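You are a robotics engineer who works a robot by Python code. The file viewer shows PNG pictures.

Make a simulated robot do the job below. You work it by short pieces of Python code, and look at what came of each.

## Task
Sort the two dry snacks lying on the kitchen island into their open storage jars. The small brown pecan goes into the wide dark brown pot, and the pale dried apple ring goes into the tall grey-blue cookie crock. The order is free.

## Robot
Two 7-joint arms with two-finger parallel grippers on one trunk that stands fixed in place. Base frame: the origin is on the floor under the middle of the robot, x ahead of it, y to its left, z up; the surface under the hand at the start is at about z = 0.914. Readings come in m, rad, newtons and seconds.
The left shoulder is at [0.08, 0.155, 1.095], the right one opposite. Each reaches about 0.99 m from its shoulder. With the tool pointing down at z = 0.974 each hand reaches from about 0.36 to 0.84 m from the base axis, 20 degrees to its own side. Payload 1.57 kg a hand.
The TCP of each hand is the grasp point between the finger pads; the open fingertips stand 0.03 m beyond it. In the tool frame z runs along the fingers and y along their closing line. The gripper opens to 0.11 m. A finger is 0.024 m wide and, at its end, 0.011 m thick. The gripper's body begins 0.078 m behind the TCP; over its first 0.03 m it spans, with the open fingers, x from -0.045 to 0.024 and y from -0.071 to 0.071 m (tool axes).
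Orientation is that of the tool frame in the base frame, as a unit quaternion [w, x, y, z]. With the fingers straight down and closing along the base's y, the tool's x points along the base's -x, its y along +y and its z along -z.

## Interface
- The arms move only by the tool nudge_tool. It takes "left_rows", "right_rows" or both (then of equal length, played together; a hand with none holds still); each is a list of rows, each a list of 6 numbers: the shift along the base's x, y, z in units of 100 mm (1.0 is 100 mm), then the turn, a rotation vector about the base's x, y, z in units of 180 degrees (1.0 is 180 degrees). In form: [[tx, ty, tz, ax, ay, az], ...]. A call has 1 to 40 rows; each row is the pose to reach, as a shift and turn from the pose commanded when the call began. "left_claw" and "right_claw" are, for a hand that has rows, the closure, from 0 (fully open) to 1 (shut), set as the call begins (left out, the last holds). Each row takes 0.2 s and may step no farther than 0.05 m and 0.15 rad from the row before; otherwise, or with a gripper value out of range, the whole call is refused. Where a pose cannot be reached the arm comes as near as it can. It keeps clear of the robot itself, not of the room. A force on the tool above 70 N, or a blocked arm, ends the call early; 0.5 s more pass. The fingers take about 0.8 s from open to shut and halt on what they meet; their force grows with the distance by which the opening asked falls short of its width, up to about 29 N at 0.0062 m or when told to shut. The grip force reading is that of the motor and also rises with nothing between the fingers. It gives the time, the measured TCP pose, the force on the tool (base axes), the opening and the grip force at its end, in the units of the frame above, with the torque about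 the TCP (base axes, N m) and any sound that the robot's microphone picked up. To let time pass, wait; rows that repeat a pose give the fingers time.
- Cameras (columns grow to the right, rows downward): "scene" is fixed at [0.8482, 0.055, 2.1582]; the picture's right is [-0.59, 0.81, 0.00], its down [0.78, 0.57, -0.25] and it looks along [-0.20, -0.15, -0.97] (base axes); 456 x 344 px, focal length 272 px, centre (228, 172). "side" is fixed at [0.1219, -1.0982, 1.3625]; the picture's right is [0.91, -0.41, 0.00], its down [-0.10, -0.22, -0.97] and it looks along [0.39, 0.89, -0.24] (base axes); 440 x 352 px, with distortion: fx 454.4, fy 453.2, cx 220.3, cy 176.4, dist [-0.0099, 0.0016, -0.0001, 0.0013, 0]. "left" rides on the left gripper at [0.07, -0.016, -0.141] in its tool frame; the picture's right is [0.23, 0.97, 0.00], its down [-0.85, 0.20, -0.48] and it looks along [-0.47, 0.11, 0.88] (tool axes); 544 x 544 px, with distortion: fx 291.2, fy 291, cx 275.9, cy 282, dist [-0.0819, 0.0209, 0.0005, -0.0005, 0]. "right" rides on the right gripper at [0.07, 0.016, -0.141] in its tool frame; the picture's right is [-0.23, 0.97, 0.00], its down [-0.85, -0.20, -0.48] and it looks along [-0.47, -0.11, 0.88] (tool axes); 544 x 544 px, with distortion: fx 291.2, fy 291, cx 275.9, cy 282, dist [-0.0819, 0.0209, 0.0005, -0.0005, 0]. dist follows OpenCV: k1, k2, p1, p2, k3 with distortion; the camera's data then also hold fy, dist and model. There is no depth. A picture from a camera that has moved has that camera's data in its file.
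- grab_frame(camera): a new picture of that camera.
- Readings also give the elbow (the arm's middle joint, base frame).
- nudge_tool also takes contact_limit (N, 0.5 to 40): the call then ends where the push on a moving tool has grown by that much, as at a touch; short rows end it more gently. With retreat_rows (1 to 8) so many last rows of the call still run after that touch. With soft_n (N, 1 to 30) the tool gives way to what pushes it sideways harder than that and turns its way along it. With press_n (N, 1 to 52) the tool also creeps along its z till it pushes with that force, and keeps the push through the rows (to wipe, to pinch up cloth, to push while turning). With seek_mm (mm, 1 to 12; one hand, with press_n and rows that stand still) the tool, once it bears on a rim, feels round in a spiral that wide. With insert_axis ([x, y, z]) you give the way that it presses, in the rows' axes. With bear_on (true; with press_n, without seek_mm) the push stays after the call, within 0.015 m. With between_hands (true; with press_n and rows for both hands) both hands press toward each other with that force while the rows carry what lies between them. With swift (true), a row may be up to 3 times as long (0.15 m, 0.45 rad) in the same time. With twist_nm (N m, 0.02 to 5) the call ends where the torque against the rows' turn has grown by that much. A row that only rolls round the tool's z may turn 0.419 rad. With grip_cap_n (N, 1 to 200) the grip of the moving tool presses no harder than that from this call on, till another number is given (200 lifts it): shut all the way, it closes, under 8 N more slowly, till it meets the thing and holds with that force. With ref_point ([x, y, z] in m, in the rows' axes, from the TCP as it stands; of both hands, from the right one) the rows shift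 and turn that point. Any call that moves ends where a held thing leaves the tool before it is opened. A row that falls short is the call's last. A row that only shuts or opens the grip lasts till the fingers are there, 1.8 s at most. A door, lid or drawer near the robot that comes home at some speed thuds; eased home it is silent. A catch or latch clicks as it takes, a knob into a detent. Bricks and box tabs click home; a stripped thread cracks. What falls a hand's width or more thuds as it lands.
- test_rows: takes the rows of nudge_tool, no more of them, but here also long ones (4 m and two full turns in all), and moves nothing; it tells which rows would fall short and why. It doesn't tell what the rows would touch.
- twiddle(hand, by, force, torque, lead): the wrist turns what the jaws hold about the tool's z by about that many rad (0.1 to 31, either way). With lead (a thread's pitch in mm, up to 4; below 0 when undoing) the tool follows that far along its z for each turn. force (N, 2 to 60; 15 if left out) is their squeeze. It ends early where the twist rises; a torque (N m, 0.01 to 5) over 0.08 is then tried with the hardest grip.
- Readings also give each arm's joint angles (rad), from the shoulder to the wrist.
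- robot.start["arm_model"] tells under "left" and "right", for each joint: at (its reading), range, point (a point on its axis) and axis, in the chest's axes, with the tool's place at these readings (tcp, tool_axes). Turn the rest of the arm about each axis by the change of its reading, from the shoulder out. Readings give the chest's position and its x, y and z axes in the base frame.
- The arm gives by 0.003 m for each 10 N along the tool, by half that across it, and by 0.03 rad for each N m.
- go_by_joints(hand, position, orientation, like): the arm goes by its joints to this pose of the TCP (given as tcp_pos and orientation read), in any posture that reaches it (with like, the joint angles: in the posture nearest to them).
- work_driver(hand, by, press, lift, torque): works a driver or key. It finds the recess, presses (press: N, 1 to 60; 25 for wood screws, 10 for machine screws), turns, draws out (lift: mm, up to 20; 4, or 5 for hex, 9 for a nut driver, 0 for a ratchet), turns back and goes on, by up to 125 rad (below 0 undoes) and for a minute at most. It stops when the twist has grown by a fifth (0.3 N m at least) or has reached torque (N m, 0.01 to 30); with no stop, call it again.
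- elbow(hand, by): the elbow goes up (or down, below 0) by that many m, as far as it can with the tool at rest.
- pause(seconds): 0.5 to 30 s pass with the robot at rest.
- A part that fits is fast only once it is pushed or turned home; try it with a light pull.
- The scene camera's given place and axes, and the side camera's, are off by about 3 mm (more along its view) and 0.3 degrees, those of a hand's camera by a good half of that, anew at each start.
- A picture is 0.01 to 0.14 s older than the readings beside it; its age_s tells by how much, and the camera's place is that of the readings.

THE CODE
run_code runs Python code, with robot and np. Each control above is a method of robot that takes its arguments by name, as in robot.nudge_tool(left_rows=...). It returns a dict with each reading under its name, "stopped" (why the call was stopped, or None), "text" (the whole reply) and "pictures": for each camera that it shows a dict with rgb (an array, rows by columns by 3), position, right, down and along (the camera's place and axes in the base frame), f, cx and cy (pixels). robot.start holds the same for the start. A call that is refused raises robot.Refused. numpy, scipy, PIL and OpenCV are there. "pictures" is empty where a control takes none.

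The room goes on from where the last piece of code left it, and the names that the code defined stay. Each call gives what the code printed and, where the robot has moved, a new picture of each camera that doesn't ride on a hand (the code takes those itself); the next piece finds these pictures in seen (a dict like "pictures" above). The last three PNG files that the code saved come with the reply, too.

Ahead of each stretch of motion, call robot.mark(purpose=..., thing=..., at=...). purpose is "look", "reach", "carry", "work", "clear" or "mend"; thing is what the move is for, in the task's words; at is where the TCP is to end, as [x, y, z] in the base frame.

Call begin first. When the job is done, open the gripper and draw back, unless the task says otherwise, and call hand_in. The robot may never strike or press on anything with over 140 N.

Request:
begin()

```text
The code runs in /workdir/runs/start0.
time_s: 0.0
left_tcp_pos: [0.5037, 0.0943, 1.3436]
left_orientation: [-0.001, 0.001, 1.0, 0.001]
left_force: [-0.4, -0.6, 0.4]
left_ft_torque: [0.01, 0.02, 0.04]
left_gripper_width: 0.11
left_grip_force: 0.0
left_joint angles: [-0.346, 0.175, -0.04, 1.225, -0.15, 1.787, 0.278]
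left_elbow: [0.1809, 0.1793, 1.4732]
right_tcp_pos: [0.3904, -0.3329, 1.3979]
right_orientation: [-0.001, 0.001, 1.0, 0.0]
right_force: [-1.0, 0.1, 0.6]
right_ft_torque: [-0.02, 0.01, 0.04]
right_gripper_width: 0.1099
right_grip_force: 0.0
right_joint angles: [0.286, -0.059, 0.005, 1.223, -0.164, 1.927, -0.342]
right_elbow: [0.0909, -0.2233, 1.4851]
chest position: [0.0828, -0.0006, 1.0952]
chest axes: [[1.0, -0.0004, -0.0024], [0.0004, 1.0, 0.0004], [0.0024, -0.0004, 1.0]]
at 0 s; pictures: scene, side
```

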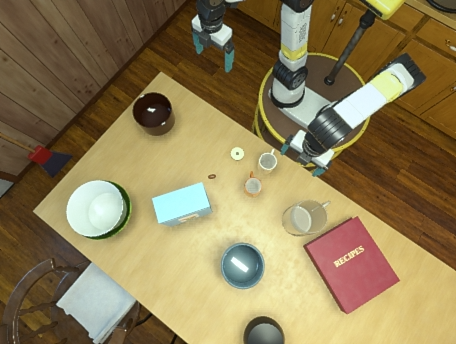

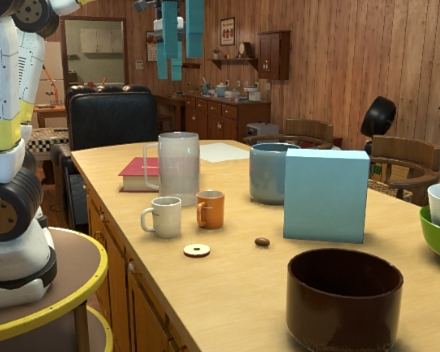

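```python
from PIL import Image
import cv2, json
print(robot.start.keys())
P = dict(robot.start['pictures'])
for c in ['left','right']:
    P[c]=robot.grab_frame(camera=c)['pictures'][c]
for c,p in P.items():
    print(c,{k:v for k,v in p.items() if k!='rgb'})
def save(p,name,s=3,box=None):
    im=Image.fromarray(np.asarray(p['rgb']).astype(np.uint8))
    if box: im=im.crop(box)
    im.resize((int(im.width*s),int(im.height*s)),Image.BICUBIC).save(name)
save(P['scene'],'scene.png',3); save(P['left'],'l.png',2); save(P['right'],'r.png',2)
print(robot.start['arm_model'])
```

```text
dict_keys(['stopped', 'text', 'time_s', 'left_tcp_pos', 'left_orientation', 'left_force', 'left_ft_torque', 'left_gripper_width', 'left_grip_force', 'left_joint angles', 'left_elbow', 'right_tcp_pos', 'right_orientation', 'right_force', 'right_ft_torque', 'right_gripper_width', 'right_grip_force', 'right_joint angles', 'right_elbow', 'chest position', 'chest axes', 'pictures', 'arm_model'])
scene {'position': array([0.8482, 0.055 , 2.1582]), 'right': array([-0.5928,  0.8054,  0.    ]), 'down': array([ 0.78  ,  0.5741, -0.2491]), 'along': array([-0.2006, -0.1477, -0.9685]), 'f': 271.7, 'cx': 228.0, 'cy': 172.0, 'age_s': 0.051}
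right {'position': array([ 0.3209, -0.3173,  1.5383]), 'right': array([0.2276, 0.9737, 0.001 ]), 'down': array([ 0.8554, -0.2004,  0.4775]), 'along': array([ 0.4652, -0.1079, -0.8786]), 'f': 291.2, 'cx': 275.9, 'cy': 282.0, 'fy': 291.0, 'dist': array([-0.0819,  0.0209,  0.0005, -0.0005,  0.    ]), 'model': 'radial', 'age_s': 0.033}
left {'position': array([0.4337, 0.0784, 1.4854]), 'right': array([-2.265e-01,  9.741e-01, -2.000e-04]), 'down': array([0.8559, 0.1991, 0.4771]), 'along': array([ 0.4648,  0.1079, -0.8789]), 'f': 291.2, 'cx': 275.9, 'cy': 282.0, 'fy': 291.0, 'dist': array([-0.0819,  0.0209,  0.0005, -0.0005,  0.    ]), 'model': 'radial', 'age_s': 0.045}
side {'position': array([ 0.1219, -1.0982,  1.3625]), 'right': array([ 0.9136, -0.4067,  0.    ]), 'down': array([-0.0994, -0.2233, -0.9697]), 'along': array([ 0.3944,  0.8859, -0.2444]), 'f': 454.4, 'cx': 220.3, 'cy': 176.4, 'fy': 453.2, 'dist': array([-0.0099,  0.0016, -0.0001,  0.0013,  0.    ]), 'model': 'radial', 'age_s': 0.054}
{'left': {'at': [-0.34627, 0.17453, -0.03979, 1.2254, -0.1494, 1.78669, 0.27733], 'range': [[-2.25147, 2.25147], [-1.46608, 2.05949], [-2.56563, 2.56563], [0.03491, 2.56563], [-2.86234, 2.86234], [-2.00713, 2.00713], [-3.00197, 3.00197]], 'point': [[-0.0022, 0.1315, -0.1478], [-0.0026, 0.1555, 0.0002], [0.0164, 0.1671, 0.1158], [0.0967, 0.182, 0.3807], [0.1948, 0.16, 0.4421], [0.4167, 0.0966, 0.4937], [0.417, 0.0966, 0.4237]], 'axis': [[-0.0023, 0.1597, 0.9871], [0.3397, 0.9286, -0.1495], [-0.161, -0.0992, -0.982], [0.3025, 0.9421, -0.1447], [-0.9385, 0.2679, -0.2179], [0.2743, 0.9616, 0.0006], [-0.0038, 0.0004, 1.0]], 'slides': [False, False, False, False, False, False, False], 'tcp': [0.4177, 0.0965, 0.2507], 'tool_axes': [[-1.0, 0.0005, -0.0038], [0.0005, 1.0, -0.0004], [0.0038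, -0.0004, -1.0]]}, 'right': {'at': [0.28571, -0.05969, 0.00489, 1.2233, -0.16336, 1.92754, -0.34139], 'range': [[-2.25147, 2.25147], [-1.46608, 2.05949], [-2.56563, 2.56563], [0.03491, 2.56563], [-2.86234, 2.86234], [-2.00713, 2.00713], [-3.00197, 3.00197]], 'point': [[-0.0022, -0.1307, -0.1477], [-0.0026, -0.1545, 0.0004], [-0.0096, -0.1712, 0.1166], [0.011, -0.2211, 0.3886], [0.0944, -0.2575, 0.4634], [0.3029, -0.3318, 0.5468], [0.3031, -0.3318, 0.4768]], 'axis': [[0.0023, 0.1589, -0.9873], [0.2815, 0.9473, 0.1531], [-0.0595, -0.142, 0.9881], [0.2768, 0.9487, 0.153], [0.8815, -0.3141, 0.3526], [0.3353, 0.9421, 0.0008], [0.0037, -0.0004, -1.0]], 'slides': [False, False, False, False, False, False, False], 'tcp': [0.3038, -0.3319, 0.3038], 'tool_axes': [[-1.0, 0.0005, -0.0037], [0.0005, 1.0, -0.0004], [0.0037, -0.0004, -1.0]]}}
at 0 s; pictures: scene.png, l.png, r.png
```

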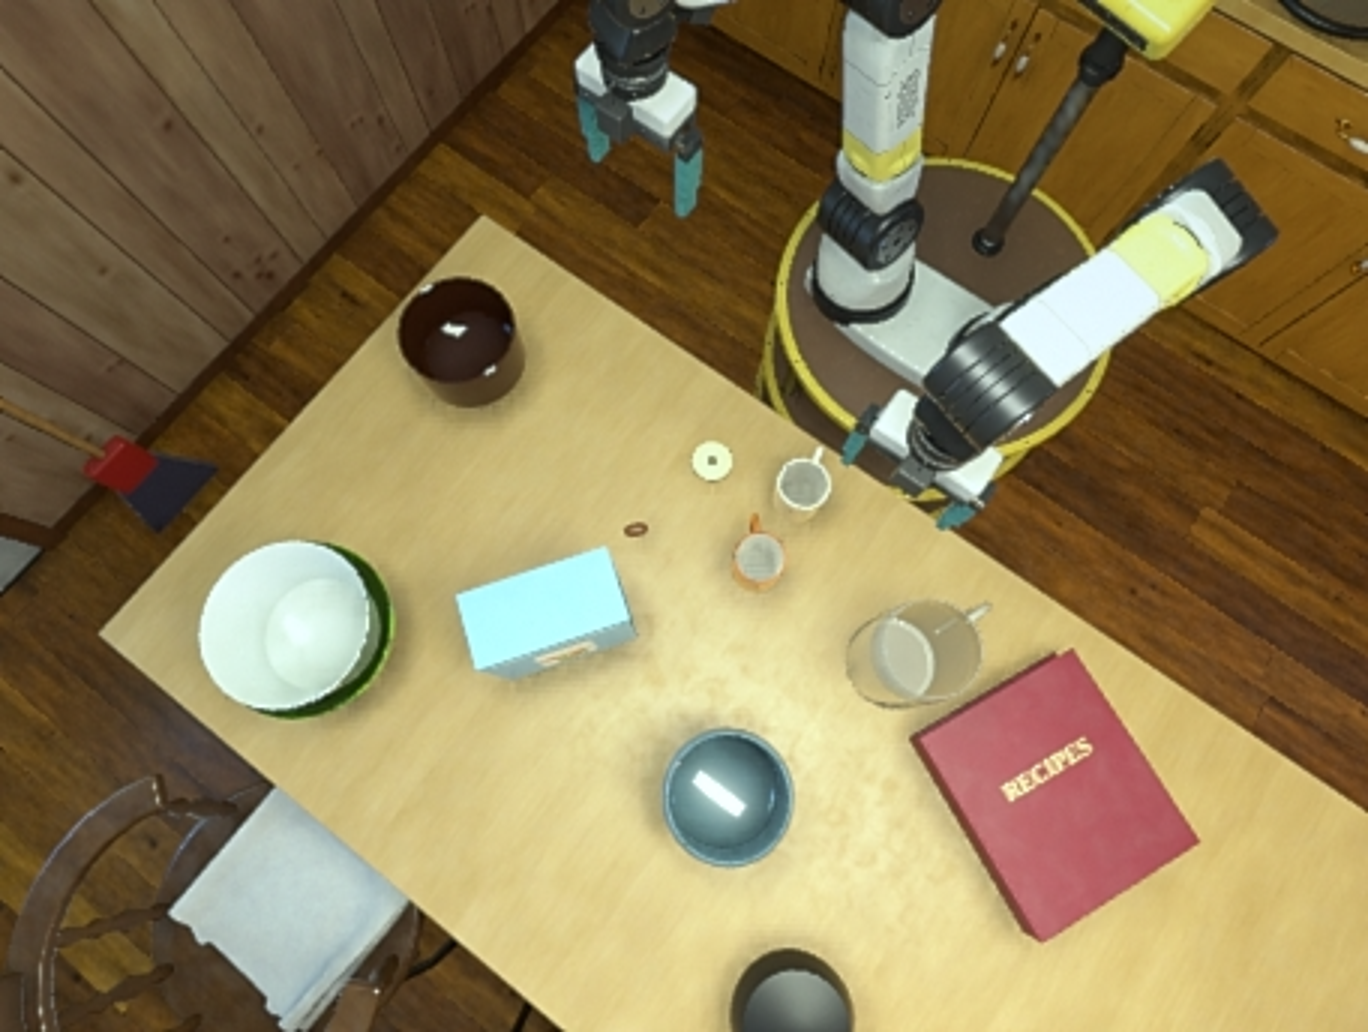

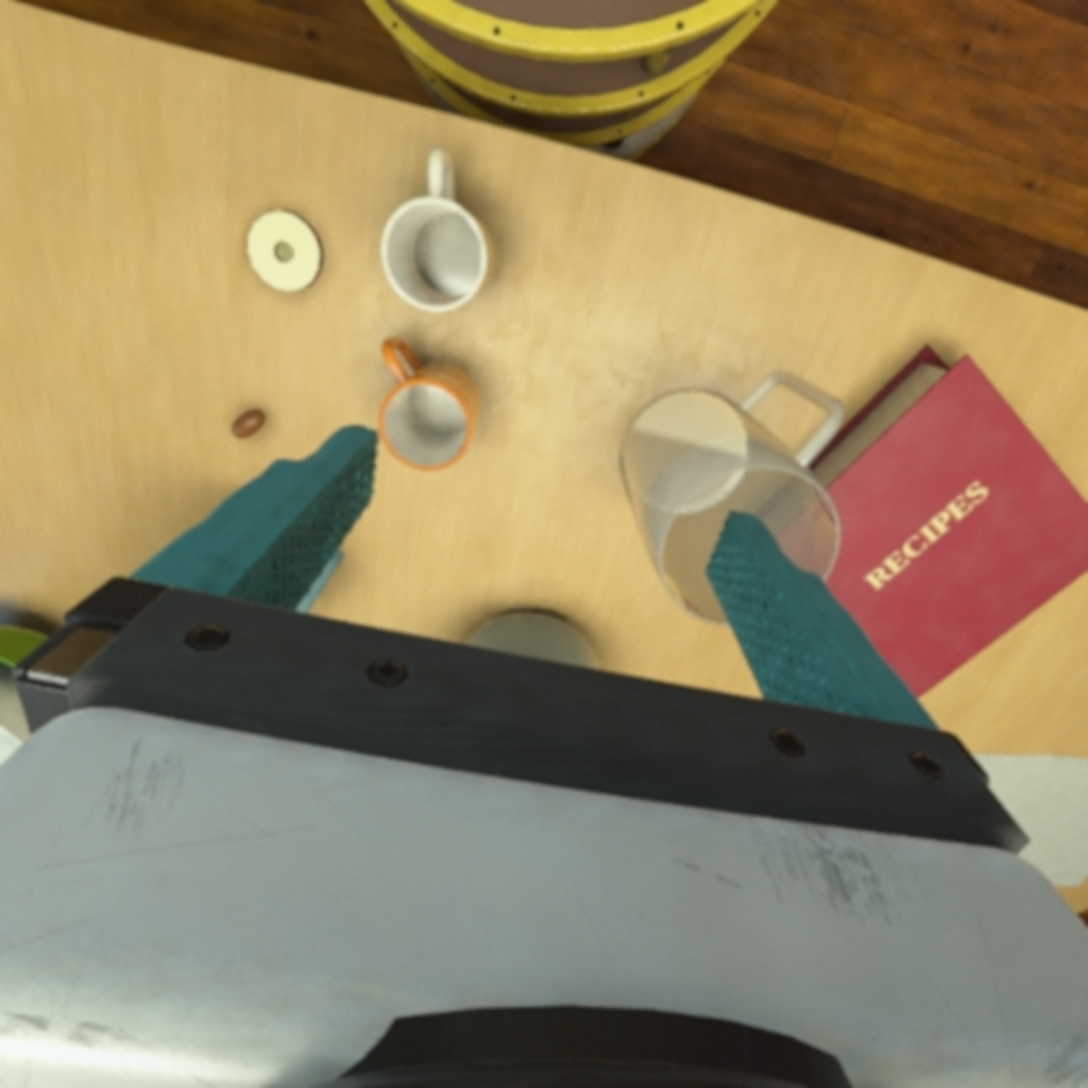

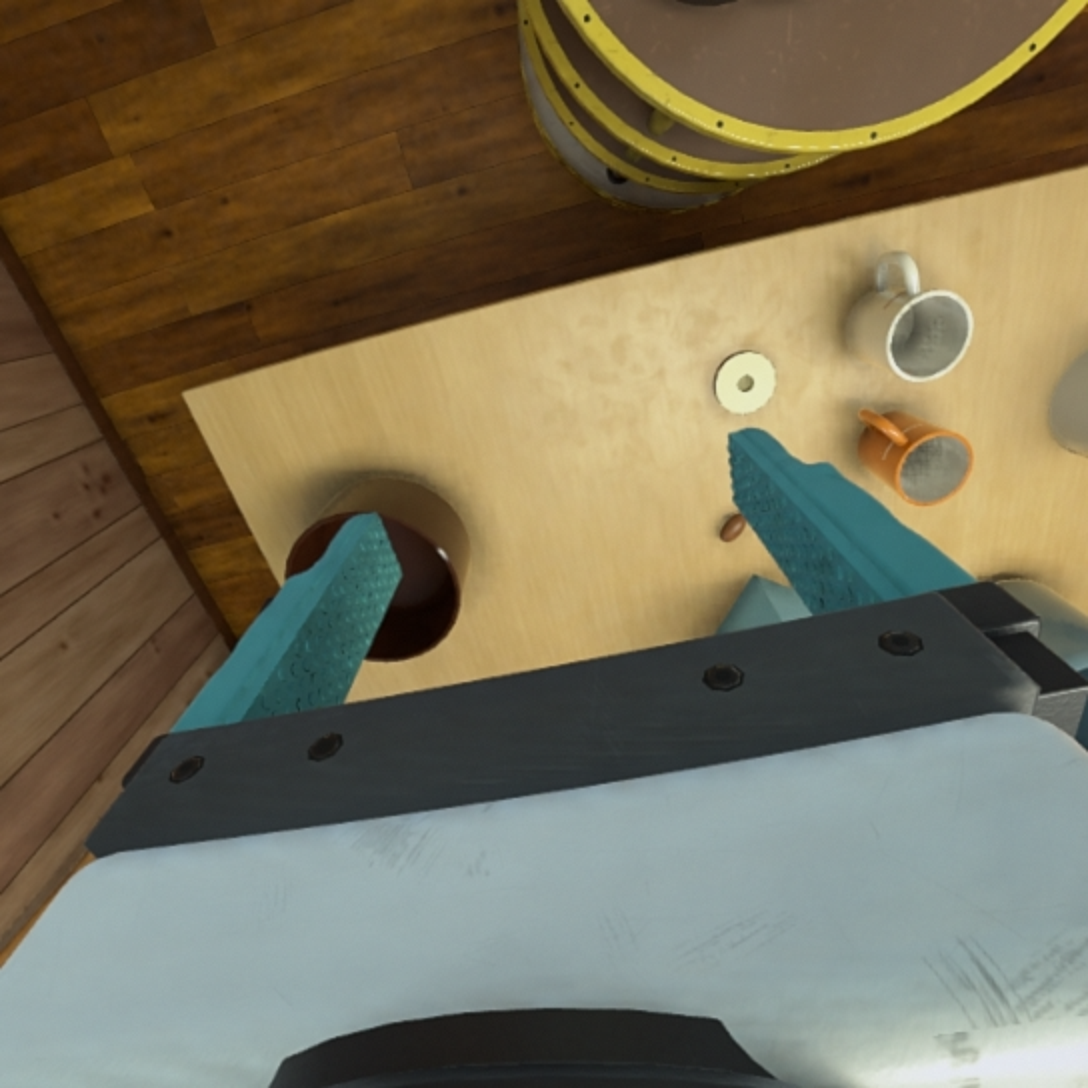

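```python
def ray(p,u,v):
    K=np.array([[p['f'],0,p['cx']],[0,p.get('fy',p['f']),p['cy']],[0,0,1.]])
    d=np.array(p.get('dist',np.zeros(5)),float)
    x,y=cv2.undistortPoints(np.array([[[u,v]]],float),K,d)[0,0]
    r=x*np.array(p['right'])+y*np.array(p['down'])+np.array(p['along'])
    return np.array(p['position']),r/np.linalg.norm(r)
def onz(p,u,v,z):
    o,r=ray(p,u,v); return o+r*(z-o[2])/r[2]
def proj(p,X):
    X=np.atleast_2d(X)-np.array(p['position'])
    R=np.array([p['right'],p['down'],p['along']])
    K=np.array([[p['f'],0,p['cx']],[0,p.get('fy',p['f']),p['cy']],[0,0,1.]])
    d=np.array(p.get('dist',np.zeros(5)),float)
    return cv2.projectPoints((X@R.T).astype(float),np.zeros(3),np.zeros(3),K,d)[0][:,0]
def tri(obs):
    A=np.zeros((3,3));b=np.zeros(3)
    for p,u,v in obs:
        o,r=ray(p,u,v);M=np.eye(3)-np.outer(r,r);A+=M;b+=M@o
    X=np.linalg.solve(A,b)
    return X,[np.round(proj(p,X)[0]-[u,v],1) for p,u,v in obs]
np.set_printoptions(precision=4,suppress=True)
S,D,L,R=P['scene'],P['side'],P['left'],P['right']
ring=[(S,712/3-.33,461/3-.33),(L,284/2,251/2),(R,745/2,382/2),(D,197,250)]
pec=[(S,636/3-.33,529/3-.33),(L,248/2,423/2),(R,733/2,527/2),(D,262,242)]
for o in (ring,pec):
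    print(tri(o)); print([onz(*a,0.921) for a in o])
save(D,'side.png',3)
save(D,'side2.png',8,(170,215,300,280))
save(L,'l2.png',6,(90,80,260,250))
```

```text
(array([ 0.4843, -0.1505,  0.923 ]), [array([ 1.5, -1. ]), array([0.6, 2.8]), array([-1.5,  1.4]), array([0.7, 0.6])])
[array([ 0.4921, -0.1536,  0.921 ]), array([ 0.4801, -0.1526,  0.921 ]), array([ 0.4825, -0.1467,  0.921 ]), array([ 0.4858, -0.1421,  0.921 ])]
(array([ 0.6465, -0.1793,  0.9273]), [array([ 1.5, -0.8]), array([0.7, 2.2]), array([-1.5,  1. ]), array([0.9, 0.6])])
[array([ 0.6529, -0.1838,  0.921 ]), array([ 0.6448, -0.1836,  0.921 ]), array([ 0.6481, -0.1743,  0.921 ]), array([ 0.6541, -0.1616,  0.921 ])]
at 0 s; pictures: side.png, side2.png, l2.png
```

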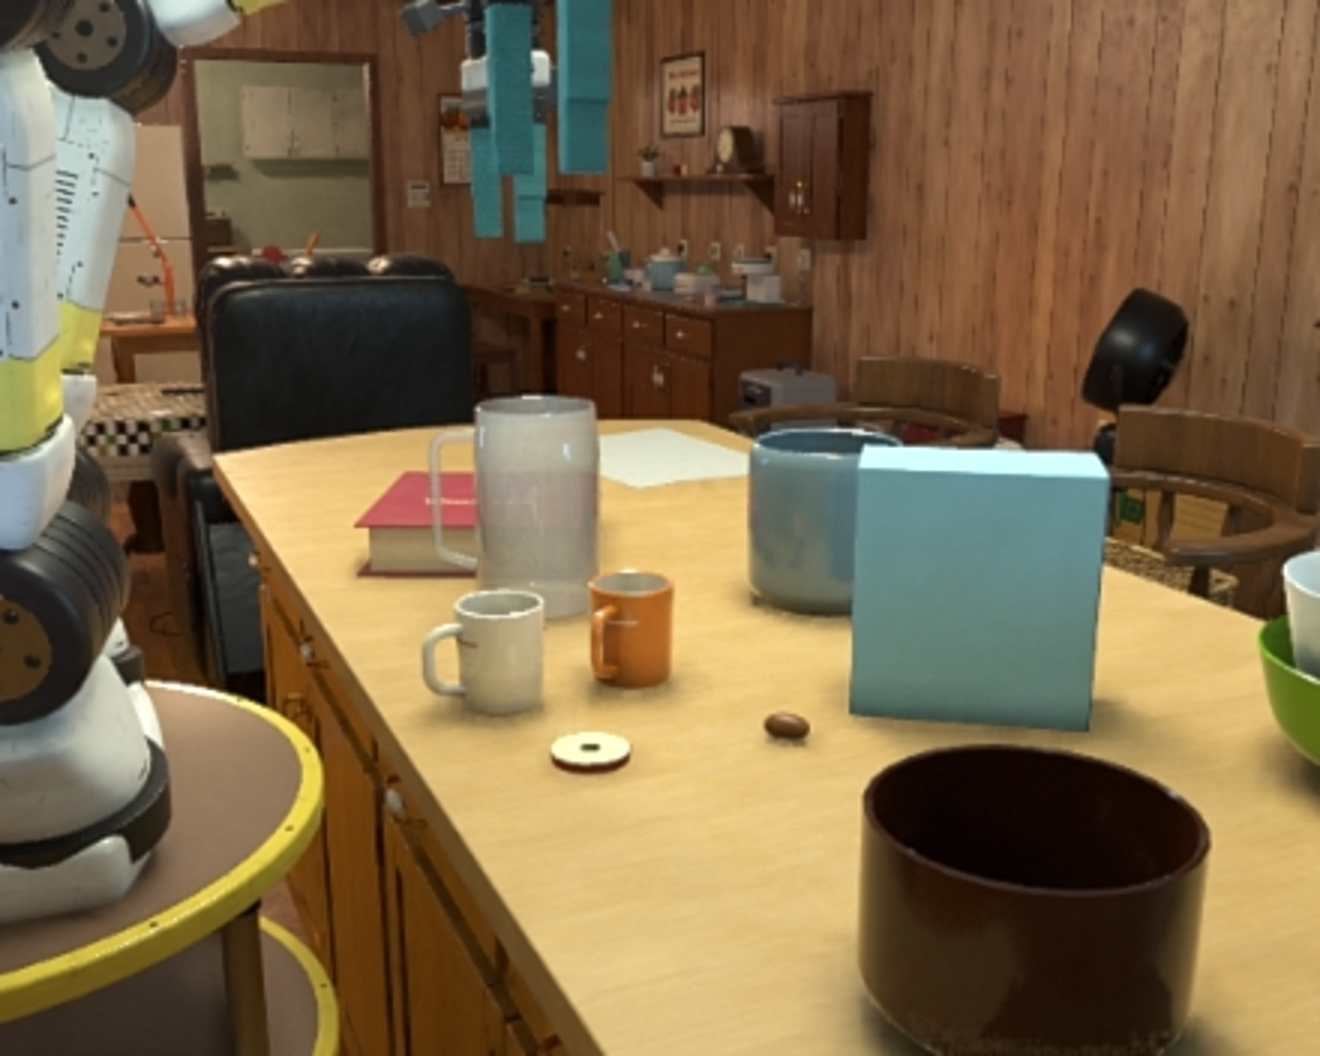

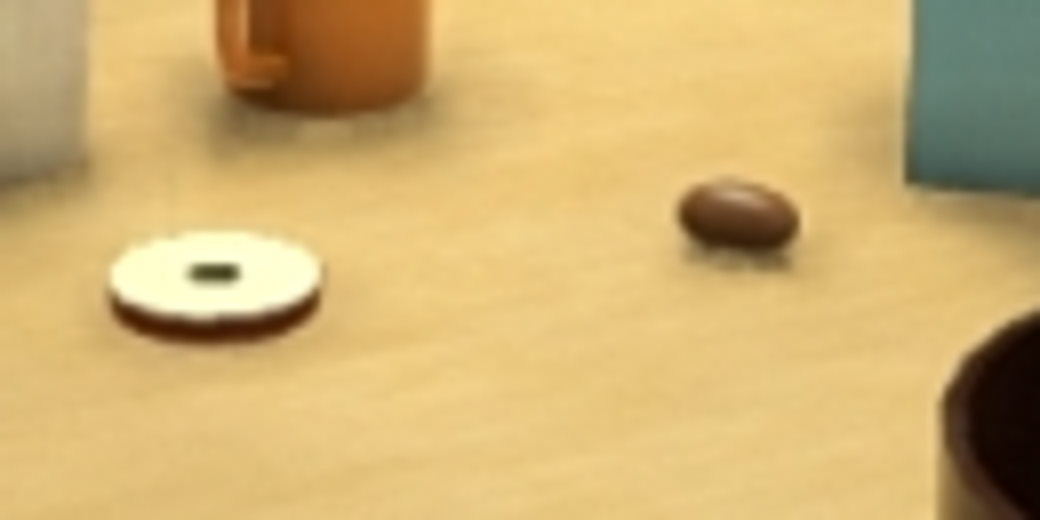

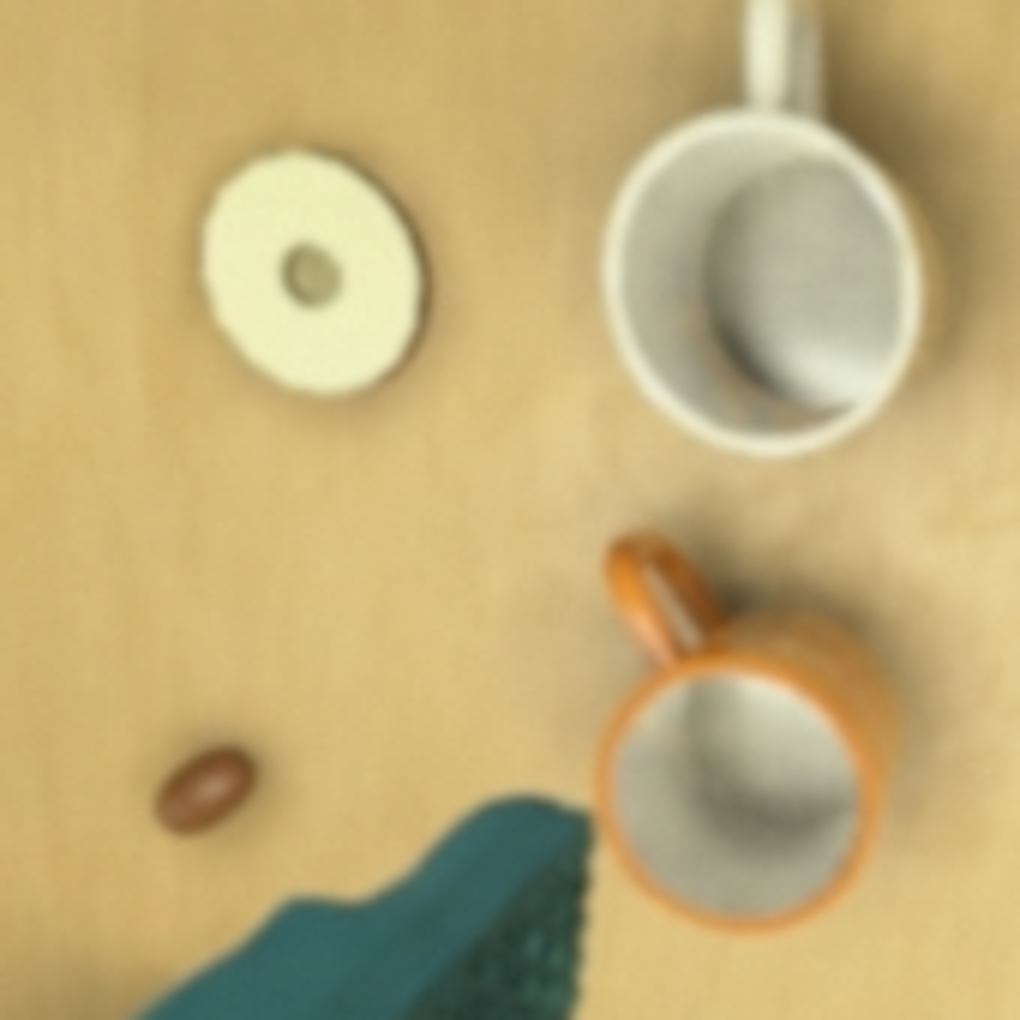

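```python
from scipy.optimize import least_squares
def fitcirc(obs,x0):
    # obs: list of (cam, pts)
    th=np.linspace(0,2*np.pi,720)
    def res(x):
        C=np.c_[x[0]+x[3]*np.cos(th),x[1]+x[3]*np.sin(th),np.full_like(th,x[2])]
        out=[]
        for p,pts in obs:
            q=proj(p,C)
            for a in pts: out.append(np.min(np.linalg.norm(q-np.array(a),axis=1)))
        return np.array(out)
    s=least_squares(res,x0,diff_step=1e-3); return s.x,np.round(s.fun,1)
t=lambda pts,s:[(a/s,b/s) for a,b in pts]
print('pot',fitcirc([(S,t([(399,333),(458,278),(517,330),(460,383),(415,295),(502,368)],3)),(D,t([(862,797),(1030,744),(1211,840),(1060,896),(920,757),(930,866),(1170,880)],3))],[.6,-.55,1.03,.08]))
print('crock',fitcirc([(S,t([(663,797),(728,729),(794,797),(728,866)],3)),(D,t([(749,442),(825,428),(830,456)],3))],[.83,.16,1.08,.08]))
print('wmug',fitcirc([(L,t([(381,250),(435,196),(488,256),(438,312)],2)),(R,t([(885,338),(935,289),(973,325),(920,381)],2)),(D,t([(455,603),(543,601),(500,590),(500,616)],3))],[.45,-.03,1.0,.035]))
print('omug',fitcirc([(L,t([(379,420),(425,376),(474,425),(430,471)],2)),(R,t([(896,472),(940,431),(973,460),(928,505)],2)),(D,t([(588,584),(675,583),(630,571),(630,597)],3))],[.58,-.03,1.0,.035]))
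# box top corners
for a,b in [((606,547),(859,467)),((457,597),(1109,478)),((630,619),(866,447)),((479,670),(1099,453))]:
    print('box',tri([(S,a[0]/3,a[1]/3),(D,b[0]/3,b[1]/3)]))
print('boxbot',onz(D,850/3,714/3,.914),onz(D,1089/3,730/3,.914))
print('boxcorner R',tri([(S,606/3,547/3),(D,859/3,467/3)]), onz(R,755/2,575/2,.914))
print('jug',fitcirc([(S,t([(983,655),(930,600),(920,705)],3)),(L,t([(840,530),(660,555),(715,621)],2)),(D,t([(474,405),(596,405),(535,395)],3))],[.53,.23,1.12,.055]))
# pecan axis
print('pecan ends L',onz(L,90+160/6,80+820/6,.924),onz(L,90+253/6,80+760/6,.924))
print('pecan sides L',onz(L,90+187/6,80+760/6,.924),onz(L,90+226/6,80+821/6,.924))
print('ring edges',[onz(L,90+a/6,80+b/6,.921) for a,b in [(202,260),(422,285),(295,151),(330,395)]])
save(S,'s2.png',8,(200,230,310,344)); save(R,'r2.png',8,(340,160,410,300))
```

```text
pot (array([ 0.58  , -0.5618,  1.0344,  0.0902]), array([0.6, 0.8, 1.1, 0.3, 0.6, 0.4, 0.5, 0.9, 0.1, 0.4, 1.1, 0.1, 0.6]))
crock (array([0.88  , 0.1516, 1.0943, 0.0828]), array([0.6, 1.1, 1.5, 0.2, 1.9, 0.3, 0.2]))
wmug (array([ 0.4531, -0.0058,  1.0104,  0.0393]), array([0.1, 0.1, 0.2, 0.1, 0.2, 0.2, 0.4, 0.1, 0.6, 0. , 0.1, 0.3]))
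omug (array([0.5819, 0.0064, 1.0105, 0.0394]), array([0.2, 1.1, 0.1, 0.3, 0.8, 0.7, 0.2, 0.2, 0.6, 0.9, 0. , 0.6]))
box (array([ 0.7256, -0.1549,  1.1366]), [array([ 0.9, -0.4]), array([1.6, 0. ])])
box (array([ 0.8891, -0.2671,  1.1355]), [array([ 0.8, -0.2]), array([ 1.4, -0.2])])
box (array([ 0.7817, -0.075 ,  1.1354]), [array([ 0.7, -0.3]), array([ 1., -0.])])
box (array([ 0.9444, -0.188 ,  1.1372]), [array([ 0., -0.]), array([ 0.1, -0. ])])
boxbot [ 0.727  -0.1455  0.914 ] [ 0.8931 -0.2592  0.914 ]
boxcorner R (array([ 0.7256, -0.1549,  1.1366]), [array([ 0.9, -0.4]), array([1.6, 0. ])]) [ 0.7244 -0.151   0.914 ]
jug (array([0.5811, 0.253 , 1.134 , 0.062 ]), array([1.8, 1.5, 4.5, 0.1, 0.6, 2.5, 2.3, 0.9, 2. ]))
pecan ends L [ 0.6576 -0.1971  0.924 ] [ 0.6303 -0.1659  0.924 ]
pecan sides L [ 0.6349 -0.1878  0.924 ] [ 0.6532 -0.1748  0.924 ]
ring edges [array([ 0.483 , -0.1852,  0.921 ]), array([ 0.4768, -0.1202,  0.921 ]), array([ 0.4487, -0.1589,  0.921 ]), array([ 0.5129, -0.1458,  0.921 ])]
at 0 s; pictures: s2.png, r2.png
```

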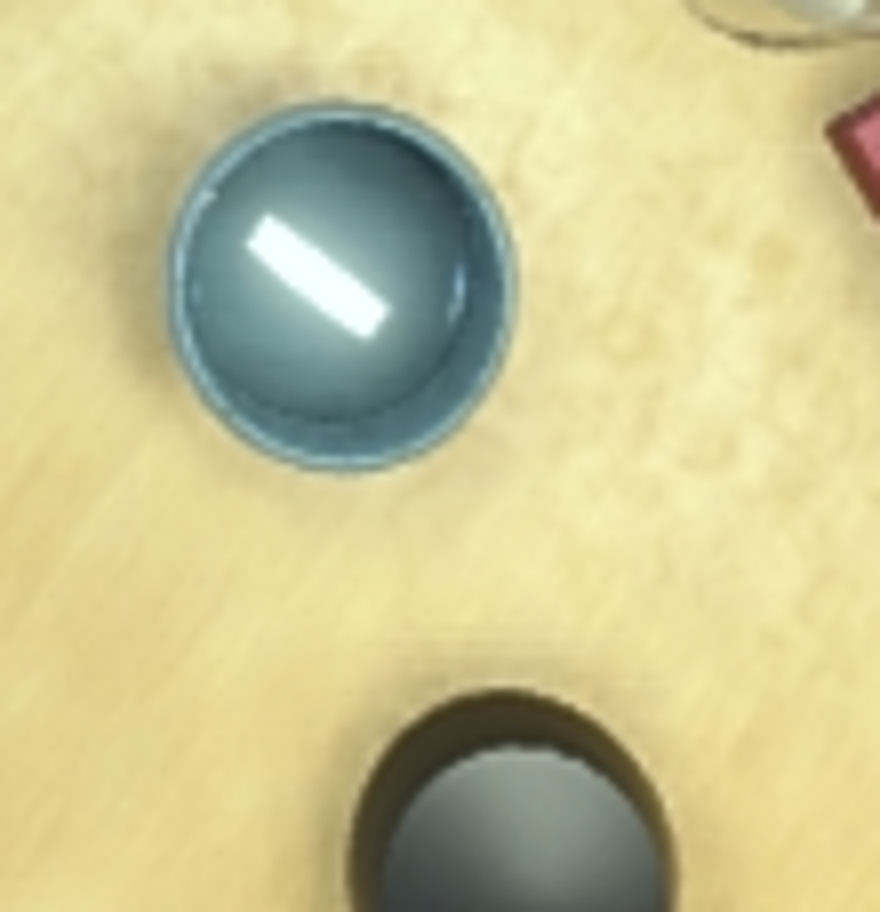

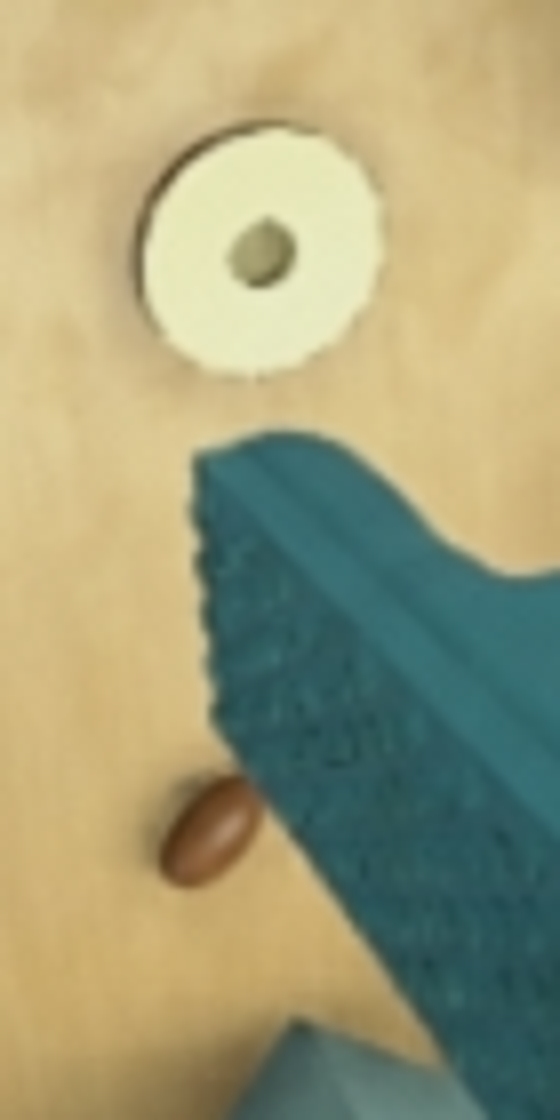

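```python
def overlay(p,name,s,box,curves):
    im=Image.fromarray(np.asarray(p['rgb']).astype(np.uint8)).crop(box)
    a=np.array(im.resize((int(im.width*s),int(im.height*s)),Image.BICUBIC))
    for C in curves:
        q=(proj(p,C)-np.array(box[:2]))*s
        for u,v in q:
            if abs(u)<5000 and abs(v)<5000: cv2.circle(a,(int(u),int(v)),1,(255,0,0),-1)
    Image.fromarray(a).save(name)
def circ(x,y,z,r,n=90):
    th=np.linspace(0,2*np.pi,n); return np.c_[x+r*np.cos(th),y+r*np.sin(th),np.full(n,z)]
cs=[circ(.876,.152,1.09,.083),circ(.876,.152,.914,.083),circ(.57,.25,1.14,.062),circ(.57,.25,.914,.062)]
overlay(D,'a.png',6,(130,110,330,230),cs)
overlay(S,'b.png',6,(200,180,350,310),cs)
overlay(L,'c.png',4,(200,170,450,380),cs)
from scipy.spatial.transform import Rotation as Rot
st=robot.start
def q2R(q): return Rot.from_quat([q[1],q[2],q[3],q[0]])
R0=Rot.from_matrix(np.array([[-1,0,0],[0,1,0],[0,0,-1.]]))
def row(hand,pos,Rt,st):
    return list((np.array(pos)-st[hand+'_tcp_pos'])*10)+list((Rt*q2R(st[hand+'_orientation']).inv()).as_rotvec()/np.pi)
for tilt in (10,15,20,25):
    Rt=Rot.from_euler('y',-tilt,degrees=True)*R0
    z=Rt.apply([0,0,1])
    end=np.array([.86,.152,1.04])
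    rows=[row('left',[.483,-.151,1.05],R0,st),row('left',[.483,-.151,.945],R0,st),row('left',[.5,-.14,1.1],R0,st),row('left',[.845,.152,1.15],Rt,st),row('left',end,Rt,st)]
    print(tilt,robot.test_rows(left_rows=rows)['text'])
```

```text
10 left hand would fall short: row 4, 5 (row 4: the arm is stretched; short by 0.058 m and 0.017 rad; no clear posture reaches the last pose from here; it does with the tool turned by [0.367, -0.367, 0.07] rad about the base axes)
15 left hand would fall short: row 4, 5 (row 4: the arm is stretched; short by 0.026 m and 0.017 rad; another posture of the arm reaches the last pose)
20 every row is in reach
25 every row is in reach
at 0 s; pictures: scene, side, a.png, b.png, c.png
```

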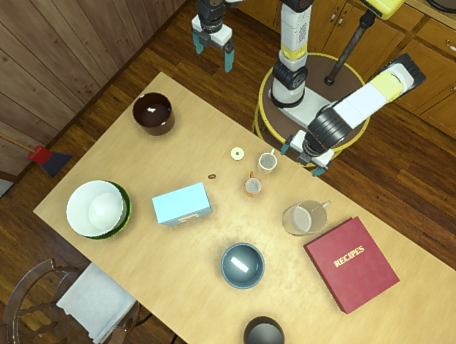

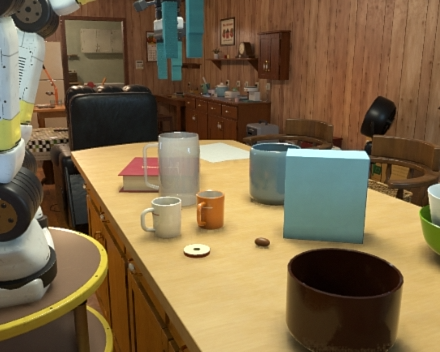

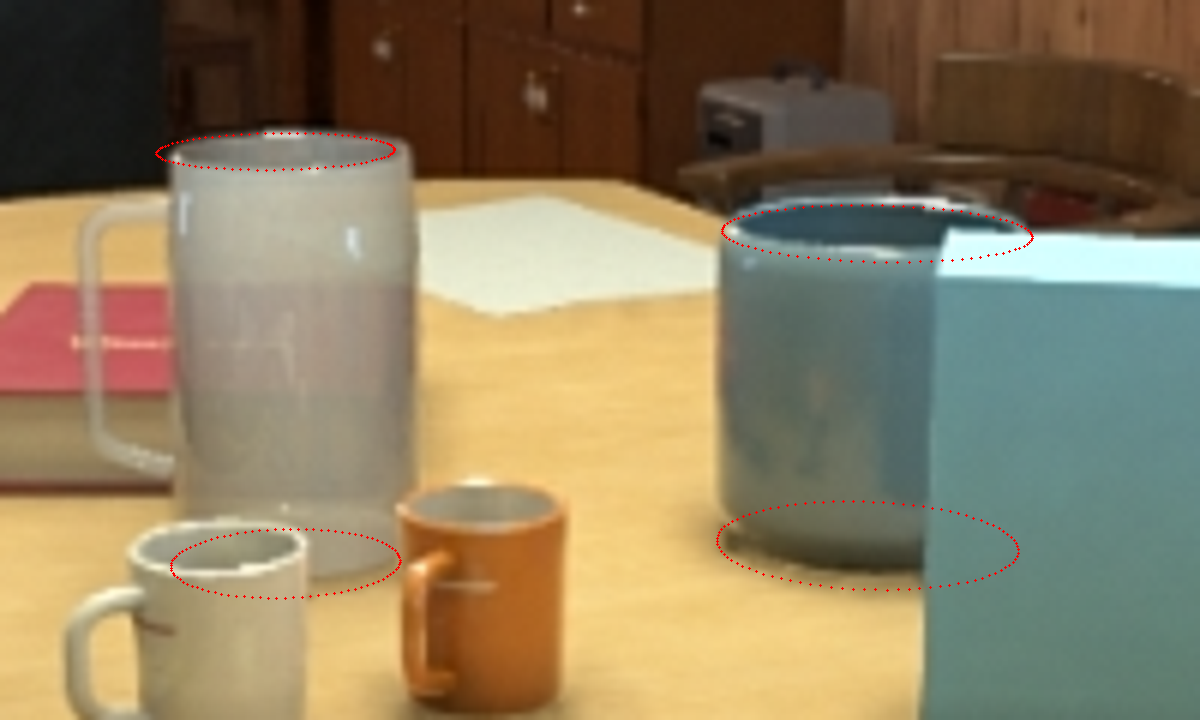

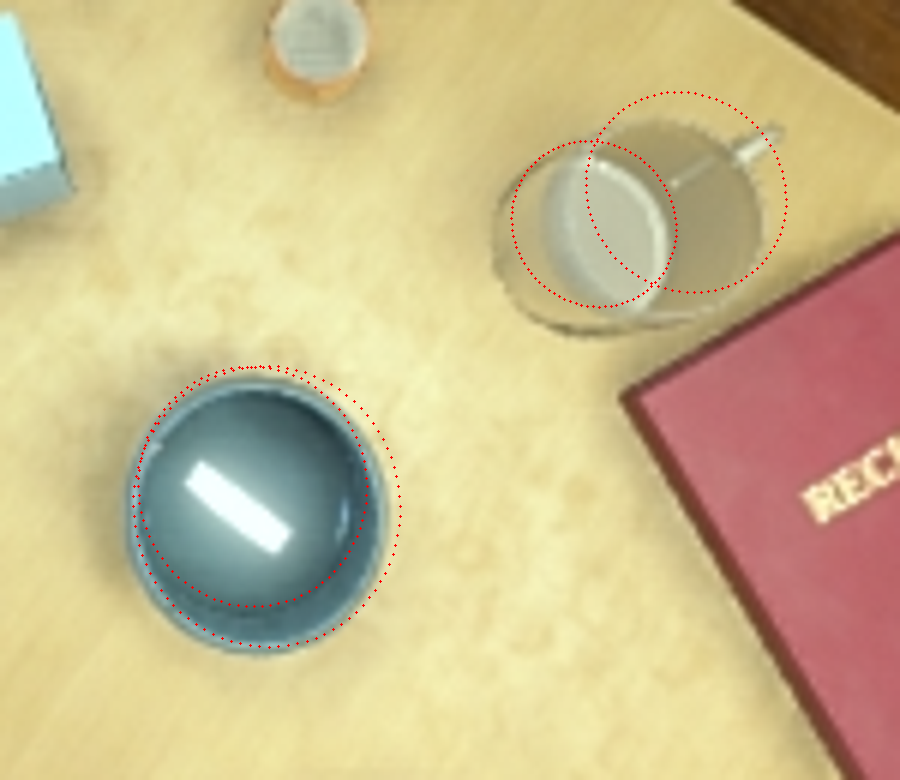

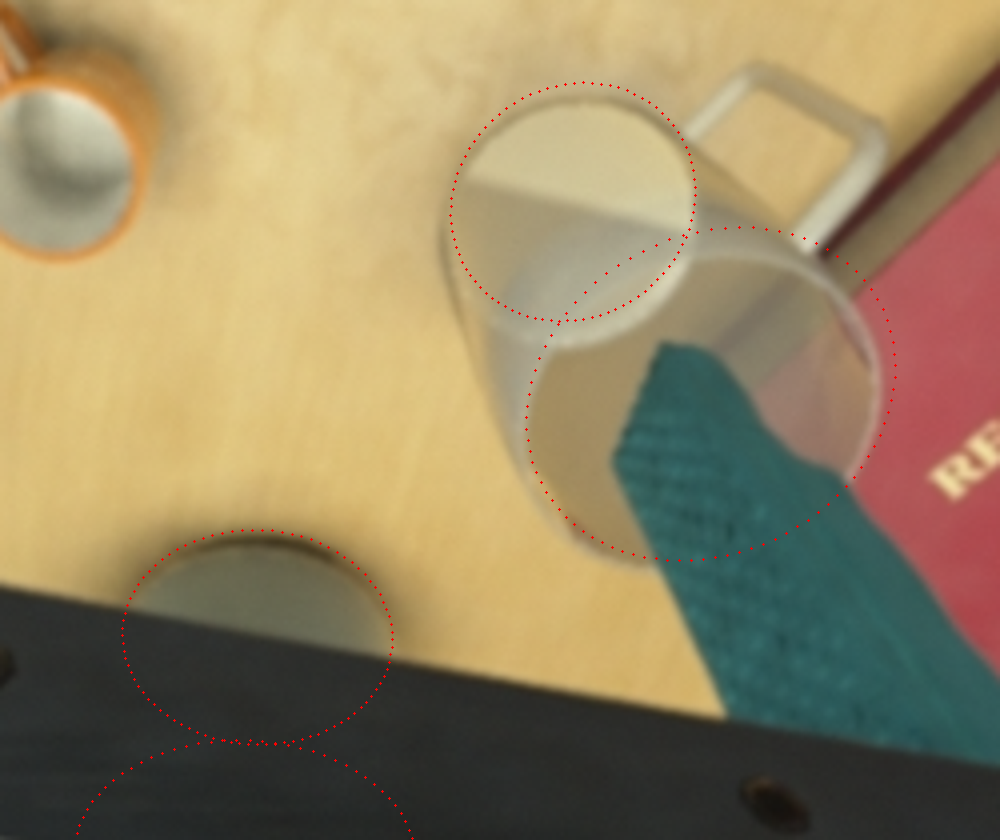

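```python
from scipy.spatial.transform import Slerp
from math import comb
cmd={h:(np.array(st[h+'_tcp_pos'],float),q2R(st[h+'_orientation'])) for h in ('left','right')}
last=st
def plan(hand,ctrl,Rt=None,step=0.04,rwin=(0,1),n=None):
    p0,Rs=cmd[hand]; Rt=Rs if Rt is None else Rt
    C=np.array([p0]+[np.array(c,float) for c in ctrl]); k=len(C)-1
    u=np.linspace(0,1,600)
    B=sum(comb(k,i)*(u**i*(1-u)**(k-i))[:,None]*C[i] for i in range(k+1))
    s=np.r_[0,np.cumsum(np.linalg.norm(np.diff(B,axis=0),axis=1))]
    rv=(Rt*Rs.inv()).as_rotvec()
    for N in ([n] if n else range(2,41)):
        tt=np.arange(N+1)/N; e=0.45*tt+0.55*(3*tt**2-2*tt**3)
        pts=np.c_[[np.interp(e*s[-1],s,B[:,j]) for j in range(3)]].T
        w=np.clip((e-rwin[0])/(rwin[1]-rwin[0]),0,1)
        if np.linalg.norm(np.diff(pts,axis=0),axis=1).max()<=step and np.diff(w).max()*np.linalg.norm(rv)<=0.13: break
    rows=[[float(x) for x in list((pts[i]-p0)*10)+list(rv*w[i]/np.pi)] for i in range(1,N+1)]
    return rows,pts,Rt
def show(r,hand):
    print({k:(np.round(r[k],4).tolist() if k!='stopped' else r[k]) for k in ['stopped','time_s']+[hand+'_'+x for x in ('tcp_pos','orientation','force','gripper_width','grip_force','elbow','joint angles')]})
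def move(hand,ctrl,Rt=None,claw=None,step=0.04,rwin=(0,1),n=None,**kw):
    global last
    rows,pts,Rt=plan(hand,ctrl,Rt,step,rwin,n)
    tx=robot.test_rows(**{hand+'_rows':rows})['text']
    if 'every row is in reach' not in tx: raise RuntimeError(tx)
    a={hand+'_rows':rows}
    if claw is not None: a[hand+'_claw']=claw
    r=robot.nudge_tool(**a,**kw); last=r
    cmd[hand]=(pts[-1],Rt) if not r['stopped'] else (np.array(r[hand+'_tcp_pos'],float),q2R(r[hand+'_orientation']))
    show(r,hand)
    for l in r['text'].split('\n'):
        if 'sound' in l or 'heard' in l: print(l)
    return r
robot.mark(purpose='reach',thing='dried apple ring',at=[.483,-.151,.946])
r=move('left',[[.483,-.151,1.28],[.483,-.151,1.0]],R0,claw=0.2,step=.045)
L1=robot.grab_frame(camera='left')['pictures']['left']
overlay(L1,'a.png',2,(0,0,544,544),[circ(.483,-.151,.921,.0325)])
```

```text
{'stopped': None, 'time_s': 4.0, 'left_tcp_pos': [0.4813, -0.1511, 0.9972], 'left_orientation': [0.0, 0.0, 1.0, 0.0], 'left_force': [-0.6, -0.9, -0.5], 'left_gripper_width': 0.0882, 'left_grip_force': 0.0, 'left_elbow': [0.2708, 0.0661, 1.4271], 'left_joint angles': [-0.632, 0.557, 0.07, 1.794, -0.204, 0.902, 0.829]}
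at 4 s; pictures: scene, side, a.png
```

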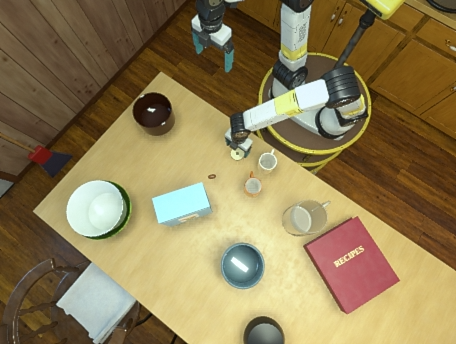

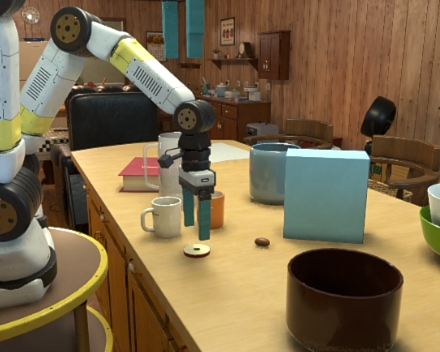

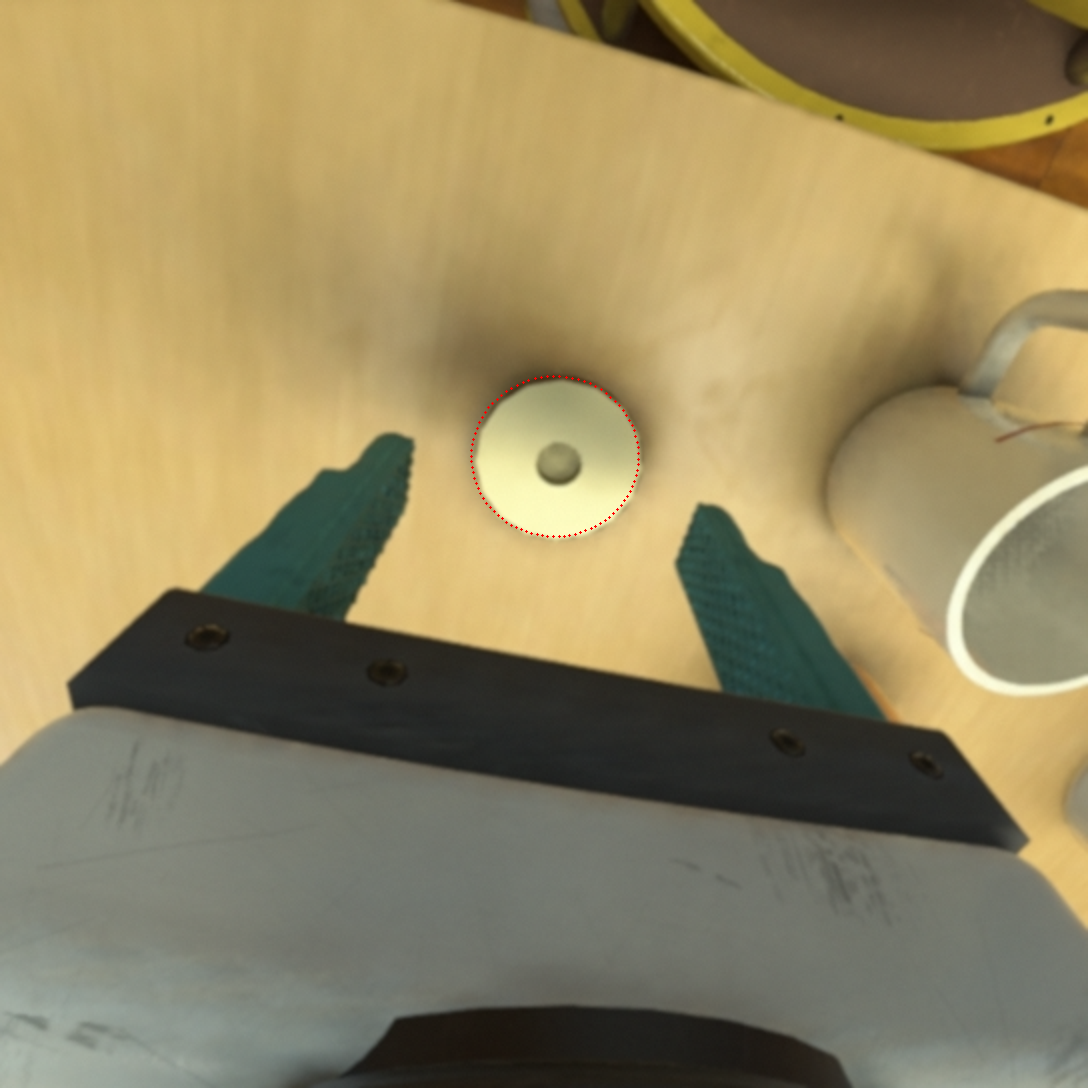

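```python
g=robot.grab_frame(camera='left'); print(g['text'])
def tips(r,hand):
    p=np.array(r[hand+'_tcp_pos']);Rr=q2R(r[hand+'_orientation']);w=r[hand+'_gripper_width']/2
    return [p+Rr.apply([[x,s*w,.03] for x in np.linspace(-.012,.012,9)]+[[.012,s*w,z] for z in np.linspace(-.03,.03,15)]) for s in (-1,1)]
overlay(L1,'a.png',5,(160,170,400,340),tips(r,'left')+[circ(.4835,-.1505,.921,.032)])
print(onz(L1,558/2,463/2,.921), L1['position'])
print(tri([(L1,558/2,463/2),(R,340+263/8,160+253/8),(D,170+215/8,215+273/8),(L,90+311/6,80+274/6)]))
overlay(seen['side'],'b.png',8,(150,150,250,270),tips(r,'left')+[circ(.4835,-.1505,.921,.032),circ(.4835,-.1505,.914,.032)])
```

```text
taken
[ 0.4833 -0.1498  0.921 ] [ 0.412  -0.169   1.1386]
(array([ 0.4814, -0.1497,  0.9277]), [array([0.7, 0.5]), array([-0.9, -0.2]), array([-0.5, -0.3]), array([0.2, 1. ])])
at 4 s; pictures: a.png, b.png
```

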